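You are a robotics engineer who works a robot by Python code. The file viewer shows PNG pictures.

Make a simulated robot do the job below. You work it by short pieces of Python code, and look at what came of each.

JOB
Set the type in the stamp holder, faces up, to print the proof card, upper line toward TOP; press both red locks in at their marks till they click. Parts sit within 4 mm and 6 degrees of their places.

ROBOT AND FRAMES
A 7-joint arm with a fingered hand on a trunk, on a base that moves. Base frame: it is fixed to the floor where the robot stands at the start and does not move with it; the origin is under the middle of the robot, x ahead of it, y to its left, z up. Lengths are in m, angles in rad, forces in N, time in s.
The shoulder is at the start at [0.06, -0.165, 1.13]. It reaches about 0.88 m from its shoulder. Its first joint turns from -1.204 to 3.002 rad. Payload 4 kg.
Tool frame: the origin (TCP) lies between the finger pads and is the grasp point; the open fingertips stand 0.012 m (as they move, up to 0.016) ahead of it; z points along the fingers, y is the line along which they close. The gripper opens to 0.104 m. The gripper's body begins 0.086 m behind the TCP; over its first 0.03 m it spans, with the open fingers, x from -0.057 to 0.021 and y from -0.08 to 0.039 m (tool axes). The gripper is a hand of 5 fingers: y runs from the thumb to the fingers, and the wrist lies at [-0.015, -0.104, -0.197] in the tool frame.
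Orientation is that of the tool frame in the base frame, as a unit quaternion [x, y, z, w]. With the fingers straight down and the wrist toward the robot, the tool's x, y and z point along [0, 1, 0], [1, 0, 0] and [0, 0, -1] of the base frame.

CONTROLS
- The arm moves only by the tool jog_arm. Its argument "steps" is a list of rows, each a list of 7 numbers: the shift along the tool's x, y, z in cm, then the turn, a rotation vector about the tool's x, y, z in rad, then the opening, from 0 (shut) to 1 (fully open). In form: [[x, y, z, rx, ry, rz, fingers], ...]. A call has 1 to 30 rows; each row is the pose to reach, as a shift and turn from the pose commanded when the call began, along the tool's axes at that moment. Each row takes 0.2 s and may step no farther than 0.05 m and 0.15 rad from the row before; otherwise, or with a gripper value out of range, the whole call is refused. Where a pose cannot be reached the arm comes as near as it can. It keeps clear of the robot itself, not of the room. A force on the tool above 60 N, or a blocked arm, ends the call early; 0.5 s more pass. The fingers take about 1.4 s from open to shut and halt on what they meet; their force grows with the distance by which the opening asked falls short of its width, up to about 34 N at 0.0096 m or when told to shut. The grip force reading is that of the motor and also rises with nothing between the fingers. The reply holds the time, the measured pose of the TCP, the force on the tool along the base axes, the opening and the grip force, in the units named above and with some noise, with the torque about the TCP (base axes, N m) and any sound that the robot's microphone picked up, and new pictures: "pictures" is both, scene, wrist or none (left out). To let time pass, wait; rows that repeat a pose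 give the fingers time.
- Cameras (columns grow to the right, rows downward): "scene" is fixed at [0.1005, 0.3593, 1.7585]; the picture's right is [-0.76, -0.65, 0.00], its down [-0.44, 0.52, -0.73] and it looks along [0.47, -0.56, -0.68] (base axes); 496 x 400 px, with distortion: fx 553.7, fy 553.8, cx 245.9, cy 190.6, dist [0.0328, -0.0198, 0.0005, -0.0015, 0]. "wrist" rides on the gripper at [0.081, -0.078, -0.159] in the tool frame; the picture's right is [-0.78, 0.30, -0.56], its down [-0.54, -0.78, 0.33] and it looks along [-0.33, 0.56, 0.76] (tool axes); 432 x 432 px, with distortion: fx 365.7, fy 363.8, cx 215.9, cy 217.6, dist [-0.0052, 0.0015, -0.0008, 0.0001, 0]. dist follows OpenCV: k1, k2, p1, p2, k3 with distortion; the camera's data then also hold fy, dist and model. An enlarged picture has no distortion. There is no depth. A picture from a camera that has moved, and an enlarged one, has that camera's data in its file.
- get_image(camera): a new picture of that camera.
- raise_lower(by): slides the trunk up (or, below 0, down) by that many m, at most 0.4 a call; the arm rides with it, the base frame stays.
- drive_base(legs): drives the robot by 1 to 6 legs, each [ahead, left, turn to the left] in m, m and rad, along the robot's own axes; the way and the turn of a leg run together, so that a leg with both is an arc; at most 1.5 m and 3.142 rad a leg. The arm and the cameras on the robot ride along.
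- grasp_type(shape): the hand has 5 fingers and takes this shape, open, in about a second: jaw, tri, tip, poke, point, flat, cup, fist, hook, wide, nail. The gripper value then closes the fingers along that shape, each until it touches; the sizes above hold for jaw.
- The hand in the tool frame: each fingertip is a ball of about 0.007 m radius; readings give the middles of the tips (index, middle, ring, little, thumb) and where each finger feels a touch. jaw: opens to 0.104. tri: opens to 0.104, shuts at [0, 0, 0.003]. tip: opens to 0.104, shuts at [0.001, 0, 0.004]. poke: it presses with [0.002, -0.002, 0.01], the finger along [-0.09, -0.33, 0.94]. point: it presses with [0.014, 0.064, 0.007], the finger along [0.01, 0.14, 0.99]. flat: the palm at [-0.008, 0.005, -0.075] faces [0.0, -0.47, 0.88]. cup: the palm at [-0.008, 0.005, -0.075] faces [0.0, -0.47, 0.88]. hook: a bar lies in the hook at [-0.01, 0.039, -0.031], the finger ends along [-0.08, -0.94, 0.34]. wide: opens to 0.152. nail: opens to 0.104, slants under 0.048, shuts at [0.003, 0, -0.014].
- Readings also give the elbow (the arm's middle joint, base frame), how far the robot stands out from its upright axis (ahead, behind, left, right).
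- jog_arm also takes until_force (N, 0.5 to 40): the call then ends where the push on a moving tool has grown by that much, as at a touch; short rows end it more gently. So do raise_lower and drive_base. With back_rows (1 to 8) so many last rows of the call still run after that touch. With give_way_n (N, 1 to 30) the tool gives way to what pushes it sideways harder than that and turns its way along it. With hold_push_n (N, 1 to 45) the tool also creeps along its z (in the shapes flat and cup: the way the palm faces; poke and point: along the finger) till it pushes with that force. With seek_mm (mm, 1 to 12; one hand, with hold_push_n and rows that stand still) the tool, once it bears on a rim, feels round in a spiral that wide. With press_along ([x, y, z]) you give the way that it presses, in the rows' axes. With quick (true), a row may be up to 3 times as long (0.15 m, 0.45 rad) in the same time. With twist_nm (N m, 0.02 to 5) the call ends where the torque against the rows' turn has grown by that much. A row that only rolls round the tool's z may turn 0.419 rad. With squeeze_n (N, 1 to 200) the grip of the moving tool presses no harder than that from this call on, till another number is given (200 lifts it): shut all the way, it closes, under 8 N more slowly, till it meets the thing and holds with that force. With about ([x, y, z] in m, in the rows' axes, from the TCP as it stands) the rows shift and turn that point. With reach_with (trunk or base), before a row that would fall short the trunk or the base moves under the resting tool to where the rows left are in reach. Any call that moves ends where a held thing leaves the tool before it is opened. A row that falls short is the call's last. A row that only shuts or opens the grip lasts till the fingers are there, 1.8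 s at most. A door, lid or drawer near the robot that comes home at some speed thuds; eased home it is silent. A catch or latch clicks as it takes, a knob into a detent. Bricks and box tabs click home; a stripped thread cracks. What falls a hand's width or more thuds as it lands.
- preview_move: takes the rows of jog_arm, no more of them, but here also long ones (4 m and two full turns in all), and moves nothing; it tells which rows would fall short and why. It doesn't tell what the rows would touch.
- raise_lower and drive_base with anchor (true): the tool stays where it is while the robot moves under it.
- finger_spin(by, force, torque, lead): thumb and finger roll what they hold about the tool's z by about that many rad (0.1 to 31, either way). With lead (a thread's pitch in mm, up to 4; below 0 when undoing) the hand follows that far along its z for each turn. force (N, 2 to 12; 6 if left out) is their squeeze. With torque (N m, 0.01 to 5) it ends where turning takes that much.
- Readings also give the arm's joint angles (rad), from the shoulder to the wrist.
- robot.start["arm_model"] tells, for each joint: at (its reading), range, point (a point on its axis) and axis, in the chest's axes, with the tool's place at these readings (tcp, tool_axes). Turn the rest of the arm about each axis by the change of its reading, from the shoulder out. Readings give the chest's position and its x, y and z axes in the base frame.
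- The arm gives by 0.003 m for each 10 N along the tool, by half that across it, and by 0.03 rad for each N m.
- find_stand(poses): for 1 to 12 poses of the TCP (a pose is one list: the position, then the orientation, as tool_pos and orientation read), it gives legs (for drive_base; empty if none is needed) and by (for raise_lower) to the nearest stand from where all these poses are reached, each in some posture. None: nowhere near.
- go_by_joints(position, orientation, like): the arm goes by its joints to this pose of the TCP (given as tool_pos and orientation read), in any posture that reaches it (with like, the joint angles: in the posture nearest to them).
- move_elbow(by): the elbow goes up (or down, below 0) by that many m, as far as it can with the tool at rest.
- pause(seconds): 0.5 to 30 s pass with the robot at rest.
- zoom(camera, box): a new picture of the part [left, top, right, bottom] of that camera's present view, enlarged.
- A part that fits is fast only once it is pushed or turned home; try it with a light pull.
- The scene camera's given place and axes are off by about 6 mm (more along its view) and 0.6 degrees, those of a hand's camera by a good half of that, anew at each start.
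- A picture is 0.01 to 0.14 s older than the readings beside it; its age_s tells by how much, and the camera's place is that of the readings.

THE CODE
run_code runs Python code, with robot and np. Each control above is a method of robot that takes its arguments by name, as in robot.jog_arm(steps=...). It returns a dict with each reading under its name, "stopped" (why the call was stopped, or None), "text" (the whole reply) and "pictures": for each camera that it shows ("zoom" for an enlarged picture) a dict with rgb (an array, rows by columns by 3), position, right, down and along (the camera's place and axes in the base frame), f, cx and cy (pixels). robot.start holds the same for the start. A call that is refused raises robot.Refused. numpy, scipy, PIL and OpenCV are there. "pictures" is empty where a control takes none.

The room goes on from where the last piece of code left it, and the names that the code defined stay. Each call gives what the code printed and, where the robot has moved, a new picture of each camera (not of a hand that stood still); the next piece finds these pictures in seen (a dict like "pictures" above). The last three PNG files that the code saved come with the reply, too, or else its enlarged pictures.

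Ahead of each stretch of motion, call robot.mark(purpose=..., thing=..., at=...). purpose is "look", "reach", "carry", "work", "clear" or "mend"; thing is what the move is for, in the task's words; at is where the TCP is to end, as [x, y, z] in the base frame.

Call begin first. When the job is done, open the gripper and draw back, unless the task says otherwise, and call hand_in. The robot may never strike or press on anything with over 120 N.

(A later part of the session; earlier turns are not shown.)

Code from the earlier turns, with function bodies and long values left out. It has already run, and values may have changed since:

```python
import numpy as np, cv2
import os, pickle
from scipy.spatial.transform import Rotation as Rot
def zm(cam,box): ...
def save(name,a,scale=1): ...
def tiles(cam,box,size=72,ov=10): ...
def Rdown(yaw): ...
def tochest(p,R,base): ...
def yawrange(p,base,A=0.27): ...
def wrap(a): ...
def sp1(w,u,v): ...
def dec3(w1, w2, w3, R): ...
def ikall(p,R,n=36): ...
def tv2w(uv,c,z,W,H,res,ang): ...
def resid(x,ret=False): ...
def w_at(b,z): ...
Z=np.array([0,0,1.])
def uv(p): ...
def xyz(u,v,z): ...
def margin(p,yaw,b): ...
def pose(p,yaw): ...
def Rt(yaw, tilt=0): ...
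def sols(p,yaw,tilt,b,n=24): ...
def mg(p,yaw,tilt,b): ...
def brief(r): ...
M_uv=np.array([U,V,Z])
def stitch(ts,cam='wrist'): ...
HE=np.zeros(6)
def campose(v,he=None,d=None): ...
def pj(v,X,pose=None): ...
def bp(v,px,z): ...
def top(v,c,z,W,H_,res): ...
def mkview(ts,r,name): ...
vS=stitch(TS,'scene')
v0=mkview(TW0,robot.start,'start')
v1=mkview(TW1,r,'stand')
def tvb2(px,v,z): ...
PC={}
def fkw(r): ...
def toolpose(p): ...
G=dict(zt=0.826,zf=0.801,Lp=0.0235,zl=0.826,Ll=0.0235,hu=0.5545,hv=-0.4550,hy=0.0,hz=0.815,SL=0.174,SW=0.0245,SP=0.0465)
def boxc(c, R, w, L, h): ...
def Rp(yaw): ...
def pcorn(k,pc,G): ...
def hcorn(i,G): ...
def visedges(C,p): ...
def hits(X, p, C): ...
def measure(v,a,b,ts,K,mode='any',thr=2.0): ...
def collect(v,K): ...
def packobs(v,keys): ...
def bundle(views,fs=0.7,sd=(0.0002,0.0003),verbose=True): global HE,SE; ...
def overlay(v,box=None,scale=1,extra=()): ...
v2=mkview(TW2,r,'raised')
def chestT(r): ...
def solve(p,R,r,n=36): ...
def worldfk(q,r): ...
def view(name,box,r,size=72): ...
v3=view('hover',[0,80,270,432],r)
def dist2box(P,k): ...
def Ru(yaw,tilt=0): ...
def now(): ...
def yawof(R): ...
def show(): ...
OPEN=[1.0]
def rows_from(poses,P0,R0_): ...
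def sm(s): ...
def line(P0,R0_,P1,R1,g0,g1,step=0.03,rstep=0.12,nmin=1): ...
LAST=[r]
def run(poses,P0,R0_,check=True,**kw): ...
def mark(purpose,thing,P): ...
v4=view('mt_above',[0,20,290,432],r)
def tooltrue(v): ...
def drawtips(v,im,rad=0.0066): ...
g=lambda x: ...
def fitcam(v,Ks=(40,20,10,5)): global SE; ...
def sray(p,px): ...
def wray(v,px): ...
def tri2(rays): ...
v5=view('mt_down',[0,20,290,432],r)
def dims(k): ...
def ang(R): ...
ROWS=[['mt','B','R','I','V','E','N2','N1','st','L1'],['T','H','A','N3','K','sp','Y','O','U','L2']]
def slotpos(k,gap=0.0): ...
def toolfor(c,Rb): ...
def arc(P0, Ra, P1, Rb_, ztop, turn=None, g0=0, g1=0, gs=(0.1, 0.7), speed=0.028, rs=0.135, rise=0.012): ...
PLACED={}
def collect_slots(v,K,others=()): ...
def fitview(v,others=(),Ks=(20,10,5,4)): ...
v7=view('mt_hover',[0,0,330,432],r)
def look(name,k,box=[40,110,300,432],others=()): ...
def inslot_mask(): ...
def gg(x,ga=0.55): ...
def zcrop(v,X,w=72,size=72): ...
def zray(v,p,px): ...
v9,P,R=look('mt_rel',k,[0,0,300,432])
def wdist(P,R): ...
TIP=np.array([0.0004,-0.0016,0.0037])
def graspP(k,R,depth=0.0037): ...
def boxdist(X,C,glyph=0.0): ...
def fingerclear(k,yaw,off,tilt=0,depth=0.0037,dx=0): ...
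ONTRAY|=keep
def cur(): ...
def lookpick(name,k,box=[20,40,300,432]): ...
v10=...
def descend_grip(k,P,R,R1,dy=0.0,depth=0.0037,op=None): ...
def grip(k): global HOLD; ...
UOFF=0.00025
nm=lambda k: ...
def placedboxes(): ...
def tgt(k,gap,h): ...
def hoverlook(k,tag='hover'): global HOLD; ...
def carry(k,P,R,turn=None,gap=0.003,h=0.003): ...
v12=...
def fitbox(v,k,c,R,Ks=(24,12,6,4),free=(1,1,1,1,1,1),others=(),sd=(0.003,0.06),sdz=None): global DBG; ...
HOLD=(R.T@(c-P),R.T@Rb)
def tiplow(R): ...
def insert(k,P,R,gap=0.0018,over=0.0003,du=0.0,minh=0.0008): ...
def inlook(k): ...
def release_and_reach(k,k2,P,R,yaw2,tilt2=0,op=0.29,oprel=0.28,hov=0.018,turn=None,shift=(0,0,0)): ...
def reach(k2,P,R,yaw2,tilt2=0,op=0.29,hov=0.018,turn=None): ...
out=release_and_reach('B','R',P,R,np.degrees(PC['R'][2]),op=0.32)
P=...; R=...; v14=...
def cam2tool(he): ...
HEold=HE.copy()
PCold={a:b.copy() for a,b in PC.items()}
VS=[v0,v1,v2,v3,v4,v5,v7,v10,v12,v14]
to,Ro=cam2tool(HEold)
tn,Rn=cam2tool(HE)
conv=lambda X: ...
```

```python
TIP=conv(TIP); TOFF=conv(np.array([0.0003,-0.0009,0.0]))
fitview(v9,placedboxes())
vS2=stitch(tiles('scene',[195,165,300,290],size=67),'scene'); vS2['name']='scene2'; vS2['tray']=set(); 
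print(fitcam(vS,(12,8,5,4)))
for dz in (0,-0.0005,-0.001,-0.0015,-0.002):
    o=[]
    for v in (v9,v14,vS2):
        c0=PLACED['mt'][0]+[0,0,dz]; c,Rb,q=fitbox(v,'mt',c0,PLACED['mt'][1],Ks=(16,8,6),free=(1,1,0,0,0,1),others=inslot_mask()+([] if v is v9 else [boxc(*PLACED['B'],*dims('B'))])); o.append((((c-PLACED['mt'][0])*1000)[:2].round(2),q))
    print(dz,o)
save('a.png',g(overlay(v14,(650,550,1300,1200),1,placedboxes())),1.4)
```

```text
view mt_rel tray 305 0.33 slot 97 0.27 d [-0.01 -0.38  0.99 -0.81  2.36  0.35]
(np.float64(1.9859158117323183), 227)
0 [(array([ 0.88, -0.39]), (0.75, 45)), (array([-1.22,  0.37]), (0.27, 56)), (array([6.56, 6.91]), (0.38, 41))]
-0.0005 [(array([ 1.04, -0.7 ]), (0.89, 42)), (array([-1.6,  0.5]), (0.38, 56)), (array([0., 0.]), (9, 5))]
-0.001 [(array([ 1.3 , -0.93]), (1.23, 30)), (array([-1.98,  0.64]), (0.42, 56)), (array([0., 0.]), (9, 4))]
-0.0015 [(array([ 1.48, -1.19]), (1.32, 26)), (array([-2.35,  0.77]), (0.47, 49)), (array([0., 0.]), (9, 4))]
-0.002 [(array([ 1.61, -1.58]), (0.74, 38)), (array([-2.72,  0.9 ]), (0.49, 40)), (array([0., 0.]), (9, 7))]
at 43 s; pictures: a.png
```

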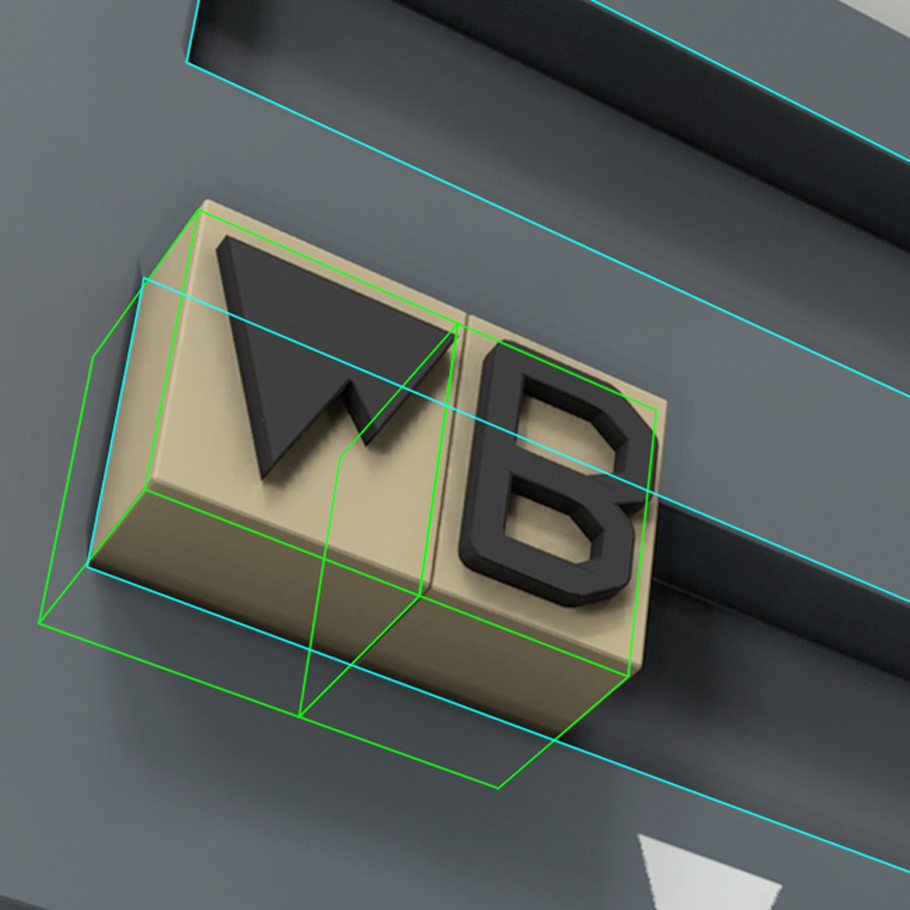

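```python
SE=np.array([-0.008,-5.042,-4.145,-0.549,7.463,-9.374])/1000
vS['tray']=set(PC); print(fitcam(vS,(16,12,8,5,4)))
for dz in (0.0005,0.001,0.0015,0.002):
    o=[]
    for v in (v9,v14,vS2):
        c0=PLACED['mt'][0]+[0,0,dz]; c,Rb,q=fitbox(v,'mt',c0,PLACED['mt'][1],Ks=(12,8,6) if v is not vS2 else (8,5),free=(1,1,0,0,0,1),others=inslot_mask()+([] if v is v9 else [boxc(*PLACED['B'],*dims('B'))])); o.append((((c-PLACED['mt'][0])*1000)[:2].round(2),q))
    print(dz,o)
zf0=G['zf']
for dh in (-0.0005,0,0.0005,0.001,0.0015):
    G['zf']=zf0-dh; o=[]
    for v,kk,c0,R0b in ((v7,'mt',np.array([0.5597,-0.5293,0.8415]),Rp(0)),(v12,'B',np.array([0.5585,-0.5085,0.8405]),Rp(0))):
        c,Rb,q=fitbox(v,kk,c0,R0b,Ks=(24,12,8,6),sd=(0.005,0.05)); o.append(((c*1000).round(1),ang(Rb),q))
    print(dh,o)
G['zf']=zf0
```

```text
(np.float64(0.13765320923184543), 850)
0.0005 [(array([ 0.67, -0.13]), (0.57, 48)), (array([-0.84,  0.24]), (0.25, 58)), (array([-0.02, -0.42]), (0.21, 43))]
0.001 [(array([0.44, 0.16]), (0.58, 47)), (array([-0.45,  0.1 ]), (0.38, 56)), (array([-0.21,  0.04]), (0.2, 43))]
0.0015 [(array([0.23, 0.44]), (0.72, 46)), (array([-0.06, -0.03]), (0.56, 53)), (array([-0.41,  0.5 ]), (0.19, 43))]
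0.002 [(array([0.02, 0.73]), (0.81, 43)), (array([ 0.34, -0.17]), (0.68, 61)), (array([-0.6 ,  0.88]), (0.2, 48))]
-0.0005 [(array([ 559.6, -528.9,  842. ]), array([-0.11, -0.33, -0.64]), (0.37, 57)), (array([ 558.8, -509.2,  839.7]), array([-0.08,  1.97, -1.52]), (0.83, 44))]
0 [(array([ 559.9, -529.2,  841.4]), array([ 0.07, -0.72, -0.29]), (0.38, 56)), (array([ 558.9, -509.3,  839.9]), array([-0.04,  1.37, -0.39]), (0.55, 56))]
0.0005 [(array([ 560.1, -529.5,  841. ]), array([ 0.22, -1.06,  0.04]), (0.52, 54)), (array([ 559. , -509.4,  840. ]), array([-0.01,  0.94,  0.73]), (0.31, 60))]
0.001 [(array([ 560.4, -529.7,  840.5]), array([ 0.39, -1.3 ,  0.34]), (0.53, 48)), (array([ 559.1, -509.5,  840.1]), array([0.03, 0.62, 1.81]), (0.31, 57))]
0.0015 [(array([ 560.6, -529.9,  840.1]), array([ 0.55, -1.65,  0.74]), (0.64, 46)), (array([ 559.1, -509.4,  840.3]), array([0.13, 0.26, 3.04]), (0.37, 51))]
at 43 s; pictures: none, as the robot has not moved
```

```python
DEP=0.0090
for k_ in PLACED: PLACED[k_]=(slotpos(k_)[0]+[UOFF,0,0],slotpos(k_)[1])
def tiplow(R): return -(R@TIP)[2]+0.0085
def drawtips(v,im,rad=0.0066):
    P,R=tooltrue(v); p,_=campose(v)
    for i in (0,4):
        X=P+R@(np.array(v['r']['fingertips'][i])+TOFF); d=X-p; d/=np.linalg.norm(d); a=np.cross(d,Z); a/=np.linalg.norm(a); b=np.cross(d,a)
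        q=pj(v,np.array([X+rad*(np.cos(t)*a+np.sin(t)*b) for t in np.linspace(0,2*np.pi,40)]))
        cv2.polylines(im,[(q*16).astype(np.int32)],True,(255,255,0),1,cv2.LINE_AA,4)
    return im
def tipsrel(k,P,R):
    Rk=Rp(PC[k][2]); c=np.array([*PC[k][:2],G['zl'] if k[0]=='L' else G['zt']])
    o=[(Rk.T@(P+R@(np.array(LAST[0]['fingertips'][i])+TOFF)-c)*1000).round(1) for i in (0,4)]
    print('   tips in piece frame',o[0],o[1],'yaw err',round(np.degrees(wrap(2*(np.radians(yawof(R))-PC[k][2]))/2),2))
def lookpick(name,k,box=[0,0,310,432]):
    v=view(name,box,LAST[0]); fitview(v,placedboxes()); P,R=tooltrue(v)
    c0=np.array([*PC[k][:2],G['zl'] if k[0]=='L' else G['zt']])
    c,Rb,q=fitbox(v,k,c0,Rp(PC[k][2]),Ks=(20,10,6),free=(1,1,0,0,0,1),others=[pcorn(j,PC[j],G) for j in ONTRAY if j!=k])
    dyaw=wrap(np.radians(ang(Rb)[0])-PC[k][2]); print('   piece moved',((c-c0)*1000)[:2].round(2),round(np.degrees(dyaw),2),q)
    if q[0]<1 and q[1]>25 and (np.linalg.norm(c-c0)>0.0005 or abs(dyaw)>0.015): PC[k][:2]=c[:2]; PC[k][2]+=dyaw; print('   (updated)')
    tipsrel(k,P,R); return v,P,R
def grip(k):
    global HOLD
    r=robot.jog_arm(steps=[[0,0,0,0,0,0,0.0]],squeeze_n=7); OPEN[0]=0; LAST[0]=r
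    print('grip gap',r['finger_gap'],r['gripper_force'],'F',r.get('mean force'),'tips',r['fingertips'][0],r['fingertips'][4],'touch',r.get('touch'))
    ONTRAY.discard(k); v=view(k+'_held',[0,0,310,432],r); fitview(v,placedboxes()); P,R=tooltrue(v); ot=[pcorn(j,PC[j],G) for j in ONTRAY]
    c,Rb,q=fitbox(v,k,np.array([*PC[k][:2],G['zl'] if k[0]=='L' else G['zt']]),Rp(PC[k][2]),Ks=(30,16,8,6),free=(1,1,0,0,0,1),others=ot)
    c,Rb,q=fitbox(v,k,c,Rb,Ks=(8,6),sd=(0.002,0.02),sdz=0.0001,others=ot)
    HOLD=(R.T@(c-P),R.T@Rb); print('  piece',c*1000,ang(Rb),q,'was',PC[k][:2]*1000,round(np.degrees(PC[k][2]),1),'top rel. pinch',(HOLD[0]-TIP)*1000)
    save('a.png',g(drawtips(v,overlay(v,None,1,[boxc(c,Rb,*dims(k))]))[1250:2150,750:1650]),0.6)
    return v,P,R
def hoverlook(k,tag='hover'):
    global HOLD
    v=view(k+'_'+tag,[0,0,310,432],LAST[0]); P,R=tooltrue(v); held=boxc(P+R@HOLD[0],R@HOLD[1],*dims(k))
    fitview(v,[held]+placedboxes()); P,R=tooltrue(v)
    c,Rb,q=fitbox(v,k,P+R@HOLD[0],R@HOLD[1],Ks=(16,8,6,6),sd=(0.002,0.04),sdz=0.0001,others=inslot_mask())
    HOLD=(R.T@(c-P),R.T@Rb); ct,Rg=tgt(k,0,0)
    print('  piece-target',((c-ct)*1000).round(2),'yaw,lean',ang(Rb)-ang(Rg),q,'top rel. pinch',(HOLD[0]-TIP)*1000)
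    save('a.png',g(overlay(v,None,1,[boxc(c,Rb,*dims(k))]+placedboxes())[1250:2150,750:1650]),0.6)
    return v,P,R
k='R'; P,R=tooltrue(v14); tipsrel(k,P,R); R1=Ru(np.degrees(PC[k][2]))
r=descend_grip(k,P,R,R1); show()
if r and not r['stopped']: v15,P,R=grip(k)
```

```text
tips in piece frame [-3.  22.8 12.7] [ -2.9 -24.4  13. ] yaw err -0.03
t 44.4 stop None F [-0.7  0.4  0.4] gap 0.0324 gf 0.1 tips [0.0007, 0.0232, 0.0038] [0.0006, -0.024, 0.0036] q [0.721, 0.902, -0.944, 1.173, 1.487, -1.852, -2.58]
   {"joints allow a turn about the tool's z of": [2.094, -0.524]}
  now [ 643.9  -483.08  827.39] yaw 162.68 z [1.7 0.7]
grip gap 0.0218 6.8 F [0.09, 0.04, 0.13] tips [0.0007, 0.0164, 0.0041] [-0.0004, -0.0184, 0.0022] touch [[0.001, 0.0119, 0.0043], None, None, None, [0.0005, -0.012, 0.0032]]
  view R_held tray 77 0.32 slot 112 1.7 d [ 0.18 -0.33  0.2  -0.58  2.01  1.25]
  piece [ 642.409 -485.112  825.506] [164.66  -0.73   1.52] (0.36, 70) was [ 644.742 -485.742] 162.8 top rel. pinch [ 0.562  1.907 -2.55 ]
at 46 s; pictures: scene, wrist, a.png
```

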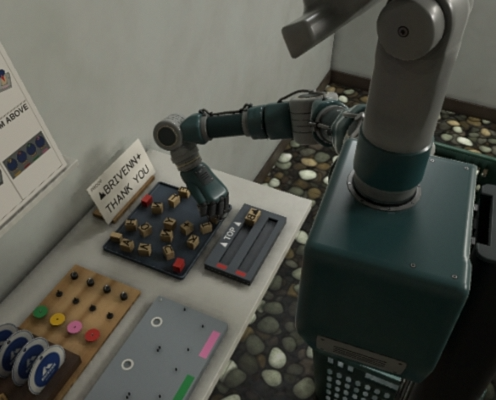

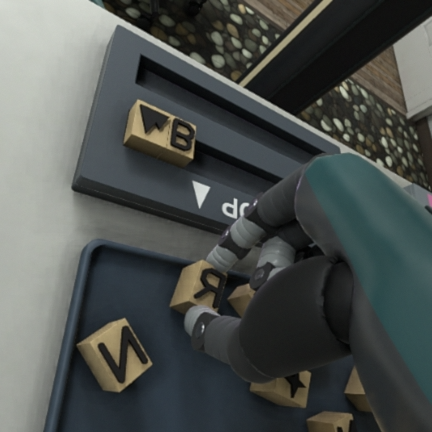

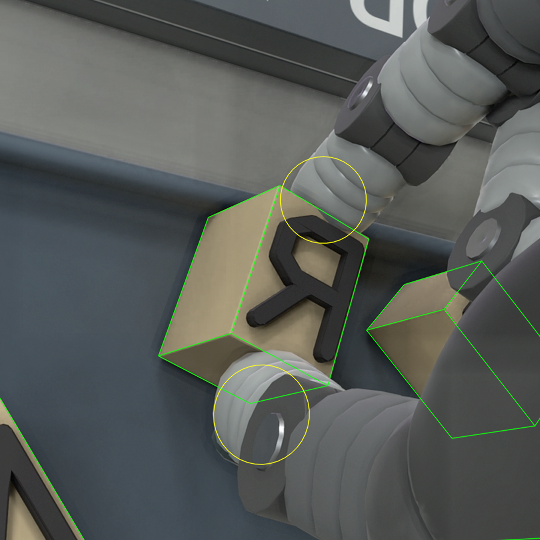

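```python
out=carry(k,P,R)
if out: v16,P,R=out
```

```text
t 51.5 stop None F [ 0.6 -1.   0.1] gap 0.0202 gf 7.5 tips [0.0007, 0.0164, 0.0041] [0.0004, -0.0166, 0.0031] q [-0.941, 1.906, -0.239, 2.142, 2.772, 0.707, -0.85]
   {'touch': [[0.0017, 0.0123, 0.0043], None, None, None, [0.001, -0.0116, 0.0032]], "joints allow a turn about the tool's z of": [0.175, -0.524]}
  view R_hover tray 372 0.39 slot 116 0.29 d [ 0.45 -0.5  -0.48 -0.56 -0.53  0.05]
  piece-target [-0.81  3.97 11.82] yaw,lean [-0.74 -1.32  0.33] (0.36, 38) top rel. pinch [ 0.917  1.918 -2.563]
at 51 s; pictures: scene, wrist, a.png
```

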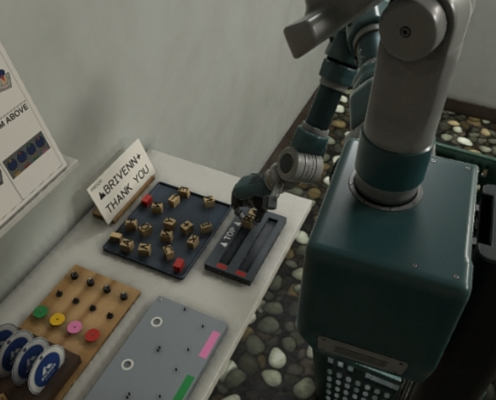

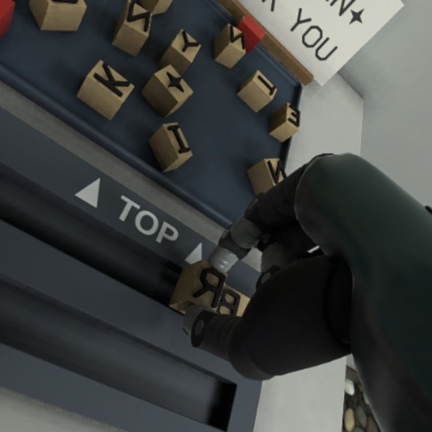

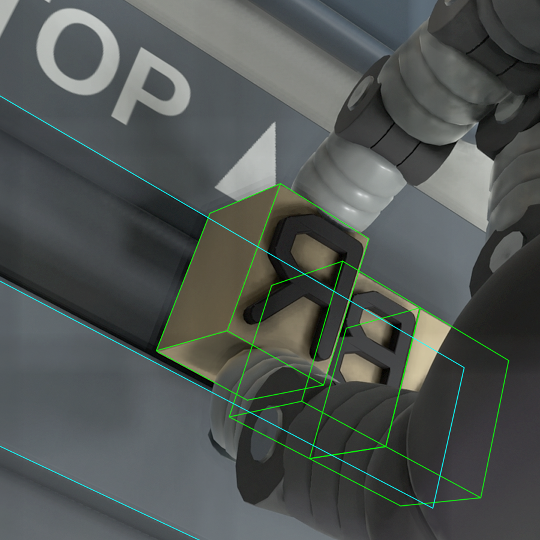

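```python
print(LAST[0]['elbow'])
def inlook(k):
    v=view(k+'_in',[0,0,310,432],LAST[0]); P,R=tooltrue(v); held=boxc(P+R@HOLD[0],R@HOLD[1],*dims(k))
    fitview(v,[held]+placedboxes()); P,R=tooltrue(v)
    c,Rb,q=fitbox(v,k,P+R@HOLD[0],R@HOLD[1],Ks=(16,8,6),sd=(0.002,0.04),sdz=0.0001,others=inslot_mask()); ct,Rg=tgt(k,0,0)
    print('  piece-target',((c-ct)*1000).round(2),'yaw,lean',ang(Rb)-ang(Rg),q,'top rel. pinch',(R.T@(c-P)-TIP)*1000)
    save('a.png',g(overlay(v,None,1,[boxc(c,Rb,*dims(k))])[1350:2150,850:1650]),0.7)
    return v,P,R,c-ct
v17,P,R,off=insert(k,P,R)
```

```text
[0.5419, -0.5059, 1.3242]
  release height 0.8
t 53.0 stop None F [-0.2  0.3 -0.7] gap 0.0201 gf 7.4 tips [0.0007, 0.0164, 0.0041] [0.0019, -0.0167, 0.003] q [-0.986, 1.895, -0.199, 2.1, 2.768, 0.658, -0.85]
   {'touch': [[0.0006, 0.0125, 0.0041], None, None, None, [0.0008, -0.012, 0.003]], "joints allow a turn about the tool's z of": [0.175, -0.524]}
   touch [[0.0006, 0.0125, 0.0041], None, None, None, [0.0008, -0.012, 0.003]]
  view R_in tray 321 0.39 slot 112 0.3 d [ 0.69 -0.25 -0.19 -0.14 -0.04  0.  ]
  piece-target [-0.16  0.01  1.74] yaw,lean [-0.16 -0.65 -1.22] (0.58, 20) top rel. pinch [ 1.043  1.968 -2.567]
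at 53 s; pictures: scene, wrist, a.png
```

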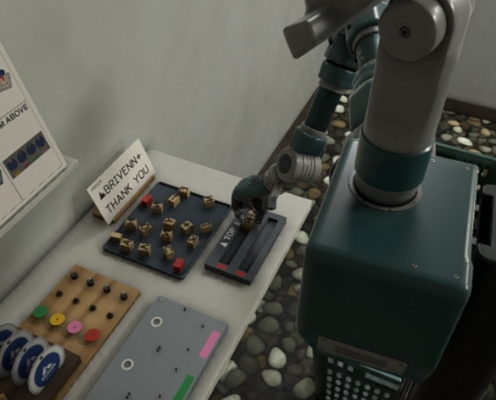

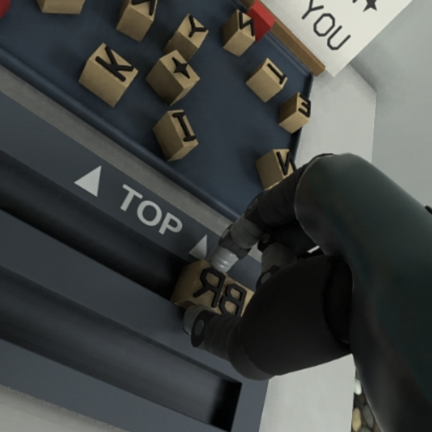

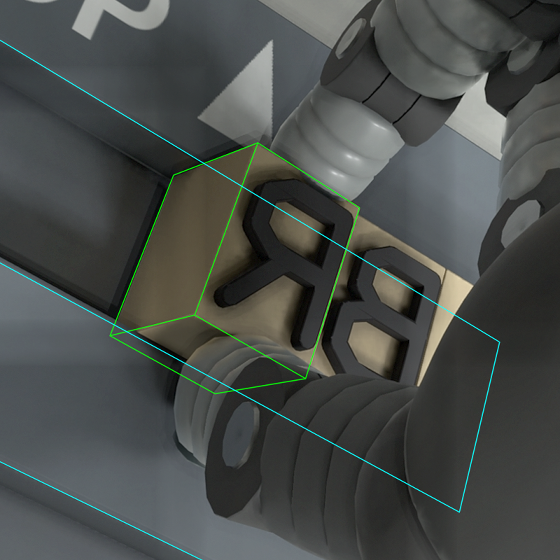

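```python
def prev(k2,P,R,yaw2,tilt2=0,turn=None):
    R1=Ru(yaw2,tilt2); P1=graspP(k2,R1); ps=arc(P,R,P1+[0,0,0.018],R1,0.858,g0=0.28,g1=0.29,turn=turn)
    return robot.preview_move(steps=rows_from(ps,P,R))['text'].split('fingertips')[0]
print(prev('I',P,R,51)); print(prev('T',P,R,-95))
Qs=solve(P,M_uv.T@R,LAST[0],36); Qs=Qs[(Qs[:,6]>-3)&(Qs[:,2]<1.3)]
for q in Qs: print(q,worldfk(q,LAST[0])[2][3])
```

```text
every row is in reach

would fall short: row 5, 6, 7, 8, 9, 10, 11, 12, 13, 14, 15, 16 (row 5: joint 1, 2, 5 at its end (1 is at the shoulder); short by 0.013 m and 0.105 rad; another posture of the arm reaches the last pose; with reach_with the robot looks for a place from which the rows are in reach)

[-1.089  2.082 -0.23   2.086 -0.501 -0.733  2.592] [ 0.444 -0.6    1.337]
[-1.089  2.082 -0.23   2.086  2.641  0.733 -0.55 ] [ 0.444 -0.6    1.337]
[-1.015  1.938 -0.202  2.086 -0.416 -0.664  2.376] [ 0.404 -0.624  1.325]
[-1.015  1.938 -0.202  2.086  2.726  0.664 -0.766] [ 0.404 -0.624  1.325]
[-0.914  1.795 -0.204  2.086 -0.3   -0.609  2.132] [ 0.364 -0.641  1.307]
[-0.914  1.795 -0.204  2.086  2.842  0.609 -1.01 ] [ 0.364 -0.641  1.307]
[-0.634  1.653 -0.387  2.086 -0.155 -0.574  1.861] [ 0.323 -0.652  1.285]
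[-1.032  1.356  0.207  2.086  0.167 -0.576  1.287] [ 0.247 -0.653  1.227]
[-0.928  1.213  0.201  2.086  0.31  -0.613  1.018] [ 0.214 -0.643  1.194]
[-0.928  1.213  0.201  2.086 -2.832  0.613 -2.124] [ 0.214 -0.643  1.194]
[-0.853  1.069  0.228  2.086  0.423 -0.669  0.776] [ 0.186 -0.626  1.16 ]
[-0.853  1.069  0.228  2.086 -2.718  0.669 -2.365] [ 0.186 -0.626  1.16 ]
[-0.787  0.927  0.267  2.086  0.506 -0.739  0.562] [ 0.163 -0.603  1.124]
[-0.787  0.927  0.267  2.086 -2.636  0.739 -2.579] [ 0.163 -0.603  1.124]
[-0.723  0.787  0.314  2.086  0.56  -0.818  0.372] [ 0.146 -0.574  1.09 ]
[-0.723  0.787  0.314  2.086 -2.581  0.817 -2.769] [ 0.146 -0.574  1.09 ]
[-0.658  0.649  0.366  2.086  0.592 -0.902  0.201] [ 0.137 -0.541  1.057]
[-0.658  0.649  0.366  2.086 -2.55   0.902 -2.941] [ 0.137 -0.541  1.057]
[-0.591  0.514  0.424  2.086  0.603 -0.989  0.043] [ 0.134 -0.504  1.026]
[-0.519  0.382  0.488  2.086  0.599 -1.077 -0.105] [ 0.138 -0.464  1.   ]
[-0.442  0.255  0.559  2.086  0.58  -1.163 -0.248] [ 0.15  -0.424  0.977]
[-0.442  0.255  0.559  2.086 -2.561  1.163  2.894] [ 0.15  -0.424  0.977]
[-0.358  0.134  0.638  2.086  0.55  -1.246 -0.388] [ 0.168 -0.383  0.96 ]
[-0.358  0.134  0.638  2.086 -2.592  1.246  2.754] [ 0.168 -0.383  0.96 ]
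[-0.266  0.02   0.726  2.086  0.508 -1.324 -0.527] [ 0.192 -0.344  0.948]
[-0.266  0.02   0.726  2.086 -2.634  1.324  2.614] [ 0.192 -0.344  0.948]
[-0.163 -0.084  0.824  2.086  0.456 -1.396 -0.667] [ 0.222 -0.307  0.942]
[-0.163 -0.084  0.824  2.086 -2.685  1.396  2.474] [ 0.222 -0.307  0.942]
[-0.049 -0.178  0.934  2.086  0.396 -1.46  -0.81 ] [ 0.256 -0.273  0.942]
[-0.049 -0.178  0.934  2.086 -2.746  1.46   2.332] [ 0.256 -0.273  0.942]
[ 0.076 -0.258  1.056  2.086  0.327 -1.515 -0.955] [ 0.293 -0.244  0.948]
[ 0.076 -0.258  1.056  2.086 -2.814  1.515  2.187] [ 0.293 -0.244  0.948]
[ 0.214 -0.321  1.191  2.086  0.251 -1.559 -1.103] [ 0.333 -0.22   0.96 ]
at 53 s; pictures: scene, wrist
```

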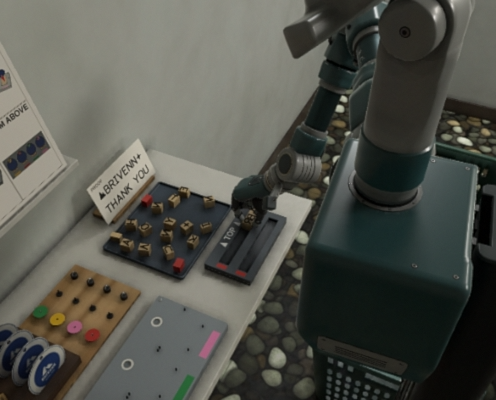

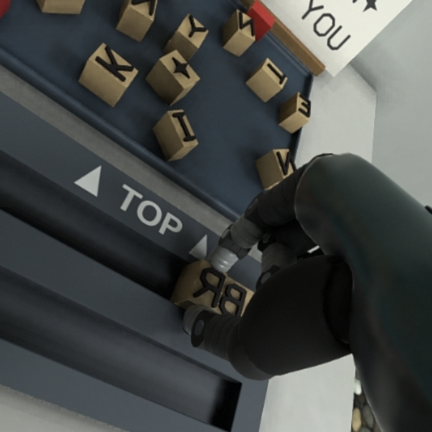

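```python
def release_and_reach(k,k2,P,R,yaw2,tilt2=0,op=0.29,oprel=0.28,hov=0.018,turn=None,shift=(0,0,0)):
    PLACED[k]=(slotpos(k)[0]+[UOFF,0,0],slotpos(k)[1])
    mark('clear',nm(k),P+[0,0,0.02])
    Ps=P+np.array(shift)
    r=run([(Ps,R,oprel)],P,R,check=False)
    return reach(k2,Ps,R,yaw2,tilt2,op,hov,turn)
out=release_and_reach('R','I',P,R,np.degrees(PC['I'][2]),op=0.31)
if out: v18,P,R,R1=out
print(LAST[0]['elbow'])
save('b.png',g(zm('scene',[220,195,280,243])['rgb']))
```

```text
t 54.3 stop None F [0.2 0.5 0.3] gap 0.03 gf 0.2 tips [0.0004, 0.0219, 0.0042] [0.0, -0.0234, 0.0029] q [-0.984, 1.895, -0.199, 2.098, 2.768, 0.66, -0.85]
   {'mean force': [0.02, 0.19, 0.25], "joints allow a turn about the tool's z of": [0.175, -0.524]}
t 57.7 stop None F [-0.  -0.8  0.7] gap 0.0322 gf 0.1 tips [0.0004, 0.0226, 0.0042] [0.0004, -0.024, 0.0035] q [-1.152, 2.297, -0.079, 1.742, 1.253, 0.428, 0.291]
   {"joints allow a turn about the tool's z of": [0.175, 0.0]}
  view I_above tray 384 0.36 slot 31 0.11 d [-0.78  0.02  0.95  0.61  1.59  0.31]
   piece moved [-0.01  0.06] -0.45 (0.47, 99)
   tips in piece frame [-0.8 22.4 14.1] [ -0.5 -24.1  15. ] yaw err 0.32
[0.6279, -0.4026, 1.3523]
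at 58 s; pictures: scene, wrist, a.png, b.png
```

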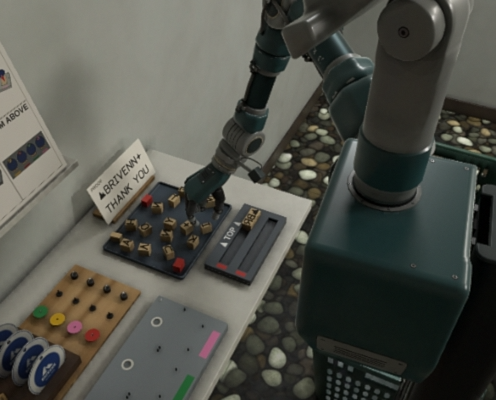

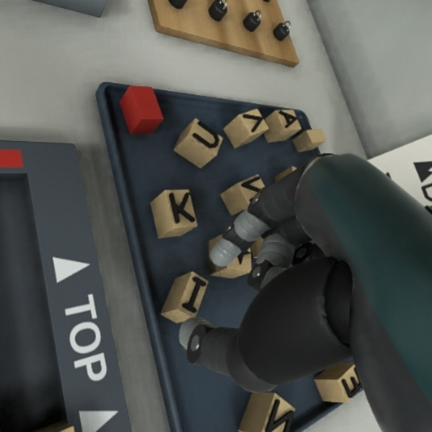

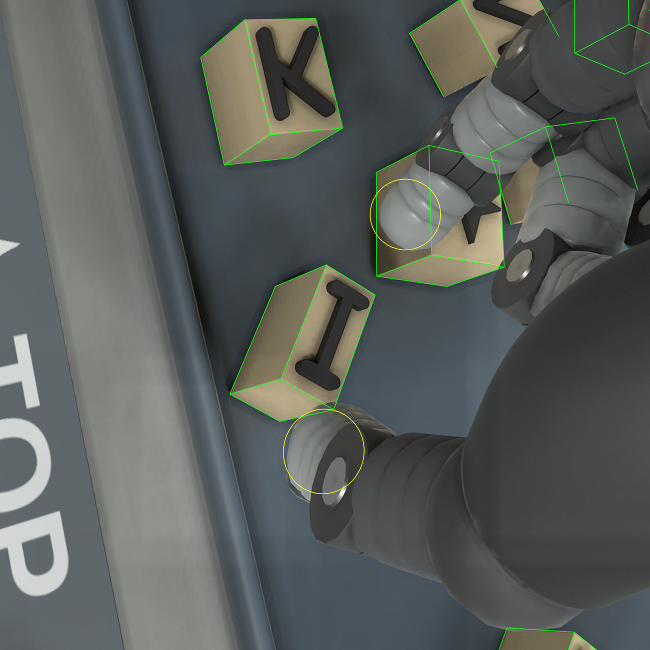

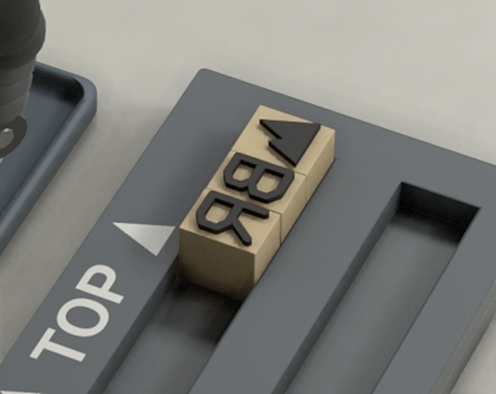

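```python
def family(P,R,n=72):
    Qs=solve(P,M_uv.T@R,LAST[0],n); Qs=Qs[(Qs[:,2]<1.0)&(Qs[:,1]>0.6)]
    for q in Qs: print(q,worldfk(q,LAST[0])[2][3])
family(P,R)
```

```text
[ 1.732  1.303 -2.554  1.727  2.462 -0.248 -1.268] [ 0.397 -0.631  1.279]
[ 1.732  1.303 -2.554  1.727 -0.679  0.248  1.873] [ 0.397 -0.631  1.279]
[ 1.559  1.353 -2.328  1.727  2.236 -0.297 -1.09 ] [ 0.383 -0.636  1.265]
[ 1.559  1.353 -2.328  1.727 -0.905  0.296  2.051] [ 0.383 -0.636  1.265]
[ 1.29   1.389 -2.005  1.727  2.07  -0.354 -0.972] [ 0.37  -0.64   1.249]
[ 1.29   1.389 -2.005  1.727 -1.071  0.353  2.169] [ 0.37  -0.64   1.249]
[ 0.926  1.404 -1.588  1.727  1.944 -0.415 -0.895] [ 0.357 -0.642  1.233]
[ 0.926  1.404 -1.588  1.727 -1.197  0.415  2.246] [ 0.357 -0.642  1.233]
[ 0.558  1.391 -1.166  1.727  1.845 -0.48  -0.845] [ 0.344 -0.642  1.217]
[ 0.558  1.391 -1.166  1.727 -1.297  0.48   2.296] [ 0.344 -0.642  1.217]
[ 0.281  1.356 -0.835  1.727  1.762 -0.546 -0.813] [ 0.333 -0.641  1.2  ]
[ 0.281  1.356 -0.835  1.727 -1.379  0.546  2.328] [ 0.333 -0.641  1.2  ]
[ 0.102  1.307 -0.602  1.727  1.692 -0.614 -0.794] [ 0.322 -0.639  1.182]
[ 0.102  1.307 -0.602  1.727 -1.45   0.614  2.347] [ 0.322 -0.639  1.182]
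[-0.01   1.251 -0.437  1.727  1.629 -0.682 -0.784] [ 0.312 -0.634  1.164]
[-0.01   1.251 -0.437  1.727 -1.512  0.681  2.358] [ 0.312 -0.634  1.164]
[-0.079  1.191 -0.313  1.727  1.572 -0.75  -0.781] [ 0.303 -0.628  1.147]
[-0.079  1.191 -0.313  1.727 -1.569  0.75   2.361] [ 0.303 -0.628  1.147]
[-0.121  1.129 -0.215  1.727  1.519 -0.818 -0.783] [ 0.295 -0.621  1.129]
[-0.121  1.129 -0.215  1.727 -1.622  0.818  2.358] [ 0.295 -0.621  1.129]
[-0.145  1.066 -0.135  1.727  1.469 -0.886 -0.79 ] [ 0.288 -0.612  1.111]
[-0.145  1.066 -0.135  1.727 -1.672  0.886  2.351] [ 0.288 -0.612  1.111]
[-0.158  1.002 -0.065  1.727  1.421 -0.953 -0.801] [ 0.283 -0.602  1.094]
[-0.158  1.002 -0.065  1.727 -1.72   0.953  2.341] [ 0.283 -0.602  1.094]
[-0.162  0.937 -0.003  1.727  1.375 -1.021 -0.815] [ 0.278 -0.591  1.078]
[-0.162  0.937 -0.003  1.727 -1.767  1.02   2.327] [ 0.278 -0.591  1.078]
[-0.159  0.873  0.054  1.727  1.329 -1.087 -0.832] [ 0.275 -0.579  1.061]
[-0.159  0.873  0.054  1.727 -1.813  1.087  2.31 ] [ 0.275 -0.579  1.061]
[-0.151  0.809  0.107  1.727  1.283 -1.153 -0.852] [ 0.273 -0.565  1.046]
[-0.151  0.809  0.107  1.727 -1.859  1.153  2.29 ] [ 0.273 -0.565  1.046]
[-0.139  0.745  0.157  1.727  1.237 -1.218 -0.874] [ 0.272 -0.55   1.031]
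[-0.139  0.745  0.157  1.727 -1.905  1.218  2.267] [ 0.272 -0.55   1.031]
[-0.124  0.681  0.206  1.727  1.19  -1.282 -0.899] [ 0.273 -0.535  1.018]
[-0.124  0.681  0.206  1.727 -1.951  1.282  2.242] [ 0.273 -0.535  1.018]
[-0.106  0.619  0.254  1.727  1.143 -1.344 -0.927] [ 0.274 -0.518  1.005]
[-0.106  0.619  0.254  1.727 -1.999  1.344  2.214] [ 0.274 -0.518  1.005]
at 58 s; pictures: none, as the robot has not moved
```

```python
k='I'; R1=Ru(np.degrees(PC[k][2]))
r=descend_grip(k,P,R,R1,depth=0.004); show()
if r and not r['stopped']:
    v19,P,R=grip(k)
```

```text
PREVIEW: would fall short: row 1, 2, 3, 4 (row 1: joint 1 at its end (1 is at the shoulder); short by 0.006 m and 0.0 rad; another posture of the arm reaches the last pose; with reach_with the robot looks for a place from which the rows are in reach)
fingertips at the last pose, as now bent (base frame): [[0.75, -0.24, 0.822], [0.747, -0.267, 0.873], [0.76, -0.278, 0.882], [0.77, -0.283, 0.888], [0.731, -0.283, 0.823]]
  now [ 646.04 -446.71  844.24] yaw 51.07 z [-3. -3.]
at 58 s; pictures: scene, wrist
```

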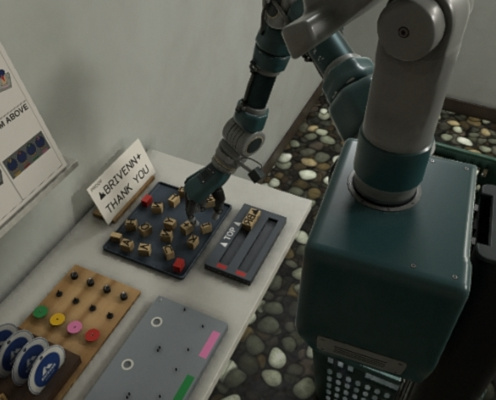

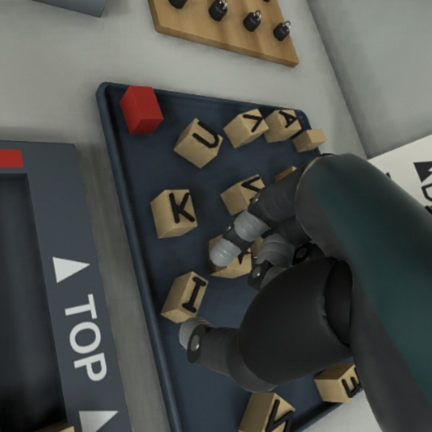

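```python
def near(P,R,like):
    Qs=solve(P,M_uv.T@R,LAST[0],144); return Qs[np.linalg.norm(Qs-like,axis=1).argmin()]
qa0=np.array(LAST[0]['joint angles'])
for za,zb in ((0.90,0.90),(0.92,0.91)):
    qa=near(np.array([P[0],P[1],za]),R,qa0); qb=near(np.array([P[0],P[1],zb]),R1,np.array([-0.16,0.94,0,1.73,1.37,-1.02,-0.81])); print(qa,qb)
    for s in np.linspace(0,1,7):
        Pq,Q,ps=worldfk(qa+s*(qb-qa),LAST[0]); print('  ',Pq,'z',Q[:,2],'elbow',ps[3])
print(robot.preview_move(steps=[[0,0,-3,0,0,0,0.31],[0,0,-6,0,0,0,0.31]])['text'][:200])
```

```text
[-0.958  2.385 -0.247  1.832  1.224  0.488  0.39 ] [-0.19   1.006  0.092  1.836  1.41  -1.085 -0.715]
   [ 0.645 -0.447  0.9  ] z [-0.005 -0.002 -1.   ] elbow [ 0.497 -0.534  1.404]
   [ 0.666 -0.492  0.906] z [ 0.095 -0.115 -0.989] elbow [ 0.441 -0.588  1.389]
   [ 0.671 -0.524  0.908] z [ 0.117 -0.196 -0.974] elbow [ 0.384 -0.627  1.355]
   [ 0.666 -0.536  0.904] z [ 0.09  -0.223 -0.971] elbow [ 0.336 -0.65   1.303]
   [ 0.658 -0.526  0.898] z [ 0.047 -0.193 -0.98 ] elbow [ 0.299 -0.654  1.238]
   [ 0.65  -0.495  0.895] z [ 0.012 -0.115 -0.993] elbow [ 0.28  -0.639  1.168]
   [ 0.645 -0.447  0.9  ] z [-0. -0. -1.] elbow [ 0.278 -0.605  1.099]
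[-0.885  2.405 -0.289  1.864  1.185  0.493  0.442] [-0.192  1.019  0.109  1.852  1.418 -1.099 -0.698]
   [ 0.645 -0.447  0.92 ] z [-0.005 -0.002 -1.   ] elbow [ 0.49  -0.53   1.422]
   [ 0.668 -0.487  0.922] z [ 0.103 -0.107 -0.989] elbow [ 0.437 -0.585  1.402]
   [ 0.675 -0.515  0.921] z [ 0.13  -0.186 -0.974] elbow [ 0.384 -0.625  1.363]
   [ 0.672 -0.527  0.916] z [ 0.105 -0.216 -0.971] elbow [ 0.337 -0.649  1.309]
   [ 0.664 -0.518  0.91 ] z [ 0.059 -0.19  -0.98 ] elbow [ 0.302 -0.654  1.243]
   [ 0.654 -0.49   0.906] z [ 0.019 -0.114 -0.993] elbow [ 0.282 -0.64   1.172]
   [ 0.645 -0.447  0.91 ] z [-0. -0. -1.] elbow [ 0.278 -0.608  1.102]
every row is in reach
fingertips at the last pose, as now bent (base frame): [[0.749, -0.24, 0.901], [0.747, -0.268, 0.952], [0.76, -0.278, 0.961], [0.77, -0.283, 0.967], [0.73, -0.283, 0.902]]
at 58 s; pictures: scene, wrist
```

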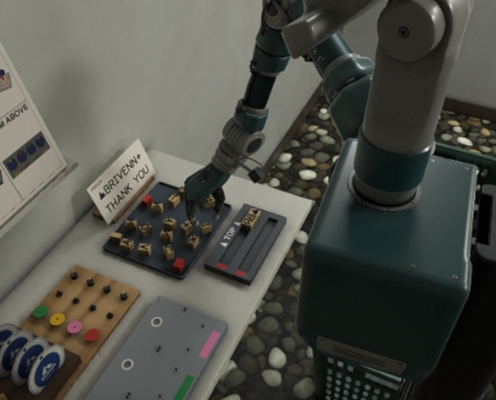

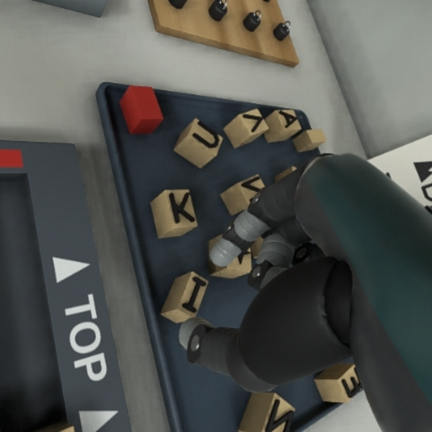

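```python
mark('mend','arm posture for I type',[P[0],P[1],0.895])
r=run([(P+[0,0,0.025],R,0.31),(P+[0,0,0.05],R,0.31)],P,R)
Pj=np.array([P[0],P[1],0.895]); qb=near(Pj,R1,np.array([-0.16,0.9,0.1,1.8,1.35,-1.15,-0.8])); print(qb)
r=robot.go_by_joints(position=[float(a) for a in xyz(*Pj)],orientation=[float(a) for a in Rot.from_matrix(M_uv.T@R1).as_quat()],like=[float(a) for a in qb]); LAST[0]=r; brief(r); print(r['elbow'])
P,R=show(); P1=graspP(k,R1); mark('reach',nm(k),P1)
r=run(line(P,R,P1+[0,0,0.017],R1,0.31,0.31,step=0.02),P,R)
v18,P,R=lookpick('I_above',k)
```

```text
t 58.5 stop None F [ 0.4 -0.1  0.5] gap 0.0322 gf 0.1 tips [0.0004, 0.0226, 0.0042] [0.0004, -0.024, 0.0035] q [-0.944, 2.311, -0.19, 1.838, 1.136, 0.407, 0.426]
   {"joints allow a turn about the tool's z of": [0.175, -1.047]}
[-0.176  0.934  0.13   1.827  1.362 -1.149 -0.738]
t 61.7 stop None uvz [ 645.  -446.4  895.3] yaw 50.73 zaxis [    0.     0. -1000.] F [ 0.9 -1.3 -0.4] gap 0.0322 gf 0.0 q [-0.176, 0.932, 0.127, 1.838, 1.353, -1.148, -0.726]
[0.4194, -0.4989, 1.079]
  now [ 645.24 -447.26  894.27] yaw 50.71 z [1.5 0.5]
t 62.7 stop None F [-0.2  0.5 -0.5] gap 0.0322 gf 0.0 tips [0.0004, 0.0226, 0.0042] [0.0004, -0.024, 0.0035] q [-0.159, 0.869, 0.054, 1.738, 1.316, -1.084, -0.815]
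   {"joints allow a turn about the tool's z of": [5.061, -2.618]}
  view I_above tray 335 0.36 slot 30 0.12 d [-0.04  0.64  0.38  0.54 -0.35  0.05]
   piece moved [-0.    0.02] -0.2 (0.4, 83)
   tips in piece frame [ 0.3 23.9 13.7] [  0.2 -22.7  14.4] yaw err -0.13
at 63 s; pictures: scene, wrist, 753_zoom.png, 754_zoom.png, 755_zoom.png
```

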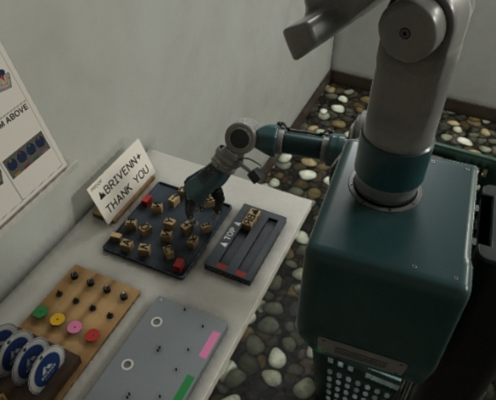

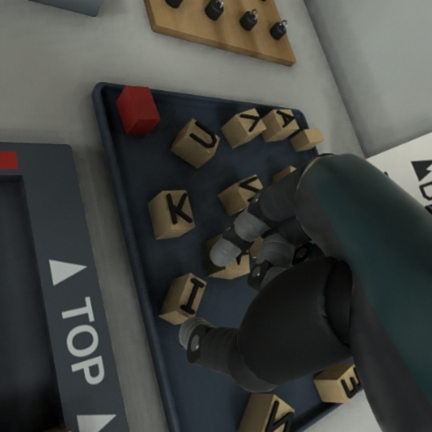

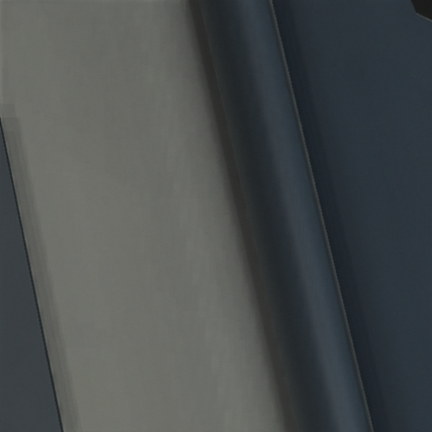

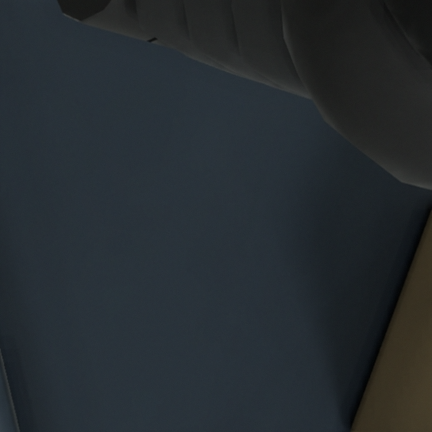

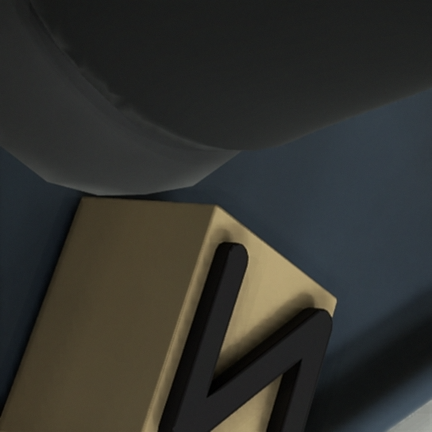

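```python
def holdok():
    t=LAST[0].get('touch'); d=(HOLD[0]-TIP)*1000
    ok=bool(t and t[0] and t[4]) and 0.017<LAST[0]['finger_gap']<0.026 and abs(d[0])<3 and -6.5<d[2]<-2.0
    if not ok: print('HOLD doubtful',d,t)
    return ok
def pick_and_carry(k,P,R,R1,turn=None,depth=0.004,dy=0.0,gap=0.003):
    r=descend_grip(k,P,R,R1,depth=depth,dy=dy)
    if not r or r['stopped']: return None
    v,P,R=grip(k); os.replace('a.png','g.png')
    if not holdok(): return None
    return carry(k,P,R,turn=turn,gap=gap)
out=pick_and_carry(k,P,R,R1)
if out: vh,P,R=out
```

```text
t 64.0 stop None F [ 0.2 -0.3  0.7] gap 0.0322 gf 0.1 tips [0.0004, 0.0226, 0.0042] [0.0004, -0.024, 0.0035] q [-0.159, 0.845, 0.035, 1.698, 1.309, -1.058, -0.855]
   {"joints allow a turn about the tool's z of": [4.887, -2.618]}
grip gap 0.0213 6.7 F [-0.16, 0.17, 0.24] tips [0.0017, 0.0162, 0.0038] [-0.0002, -0.0183, 0.0022] touch [[0.0011, 0.0119, 0.004], None, None, None, [0.0002, -0.0118, 0.0032]]
  view I_held tray 247 0.33 slot 32 0.21 d [-0.8   1.09  0.32 -0.66 -0.55  0.85]
  piece [ 644.457 -445.983  825.498] [51.86  0.97  0.17] (0.47, 46) was [ 644.394 -446.069] 50.8 top rel. pinch [-0.185  1.227 -4.76 ]
t 68.0 stop None F [-0.6  0.1  0. ] gap 0.0202 gf 7.0 tips [0.0017, 0.0162, 0.0038] [0.0004, -0.019, 0.0036] q [-0.579, 0.485, 0.4, 2.15, 0.545, -1.028, 0.086]
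   {'touch': [[0.001, 0.012, 0.0039], None, None, None, [0.0005, -0.0118, 0.003]], "joints allow a turn about the tool's z of": [1.92, -3.665]}
  view I_hover tray 358 0.41 slot 118 0.24 d [ 0.36 -0.13  0.34  0.32  0.46  0.49]
  piece-target [ 0.16  3.32 12.8 ] yaw,lean [-1.38  0.46 -0.49] (0.28, 42) top rel. pinch [ 0.262  1.44  -4.776]
at 68 s; pictures: scene, wrist, g.png, a.png
```

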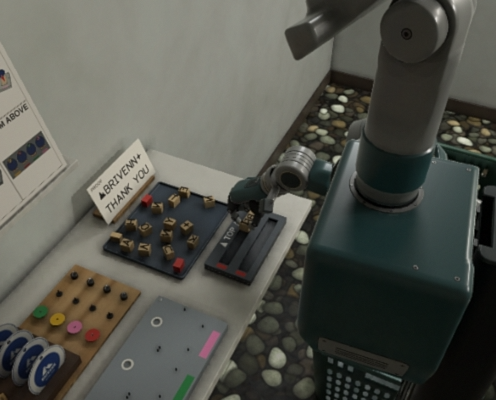

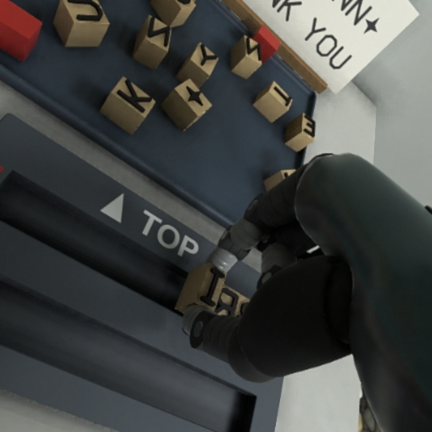

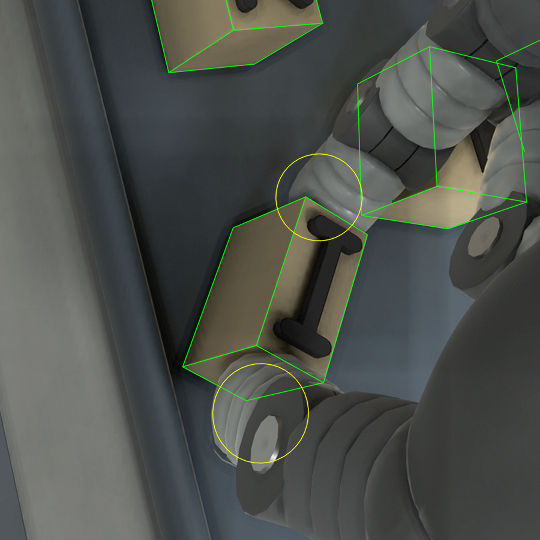

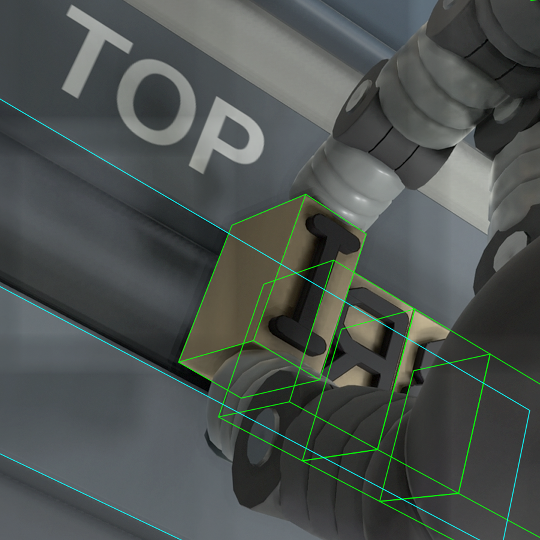

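```python
vi,P,R,off=insert(k,P,R)
print(prev('T',P,R,np.degrees(PC['T'][2])))
```

```text
release height 2.2
t 69.6 stop None F [-0.2  0.5 -0.1] gap 0.0203 gf 6.7 tips [0.0017, 0.0162, 0.0038] [0.0004, -0.019, 0.0036] q [-0.59, 0.494, 0.389, 2.112, 0.569, -0.972, 0.042]
   {'touch': [[0.0014, 0.0112, 0.0045], None, None, None, [0.0009, -0.0116, 0.0025]], "joints allow a turn about the tool's z of": [1.571, -3.665]}
   touch [[0.0014, 0.0112, 0.0045], None, None, None, [0.0009, -0.0116, 0.0025]]
  view I_in tray 300 0.4 slot 118 0.2 d [-0.81  0.63  0.31  0.73  0.19  0.83]
  piece-target [0.24 0.27 1.39] yaw,lean [-0.53  0.18 -1.61] (0.23, 31) top rel. pinch [ 0.342  1.642 -4.775]
every row is in reach
at 70 s; pictures: scene, wrist, a.png
```

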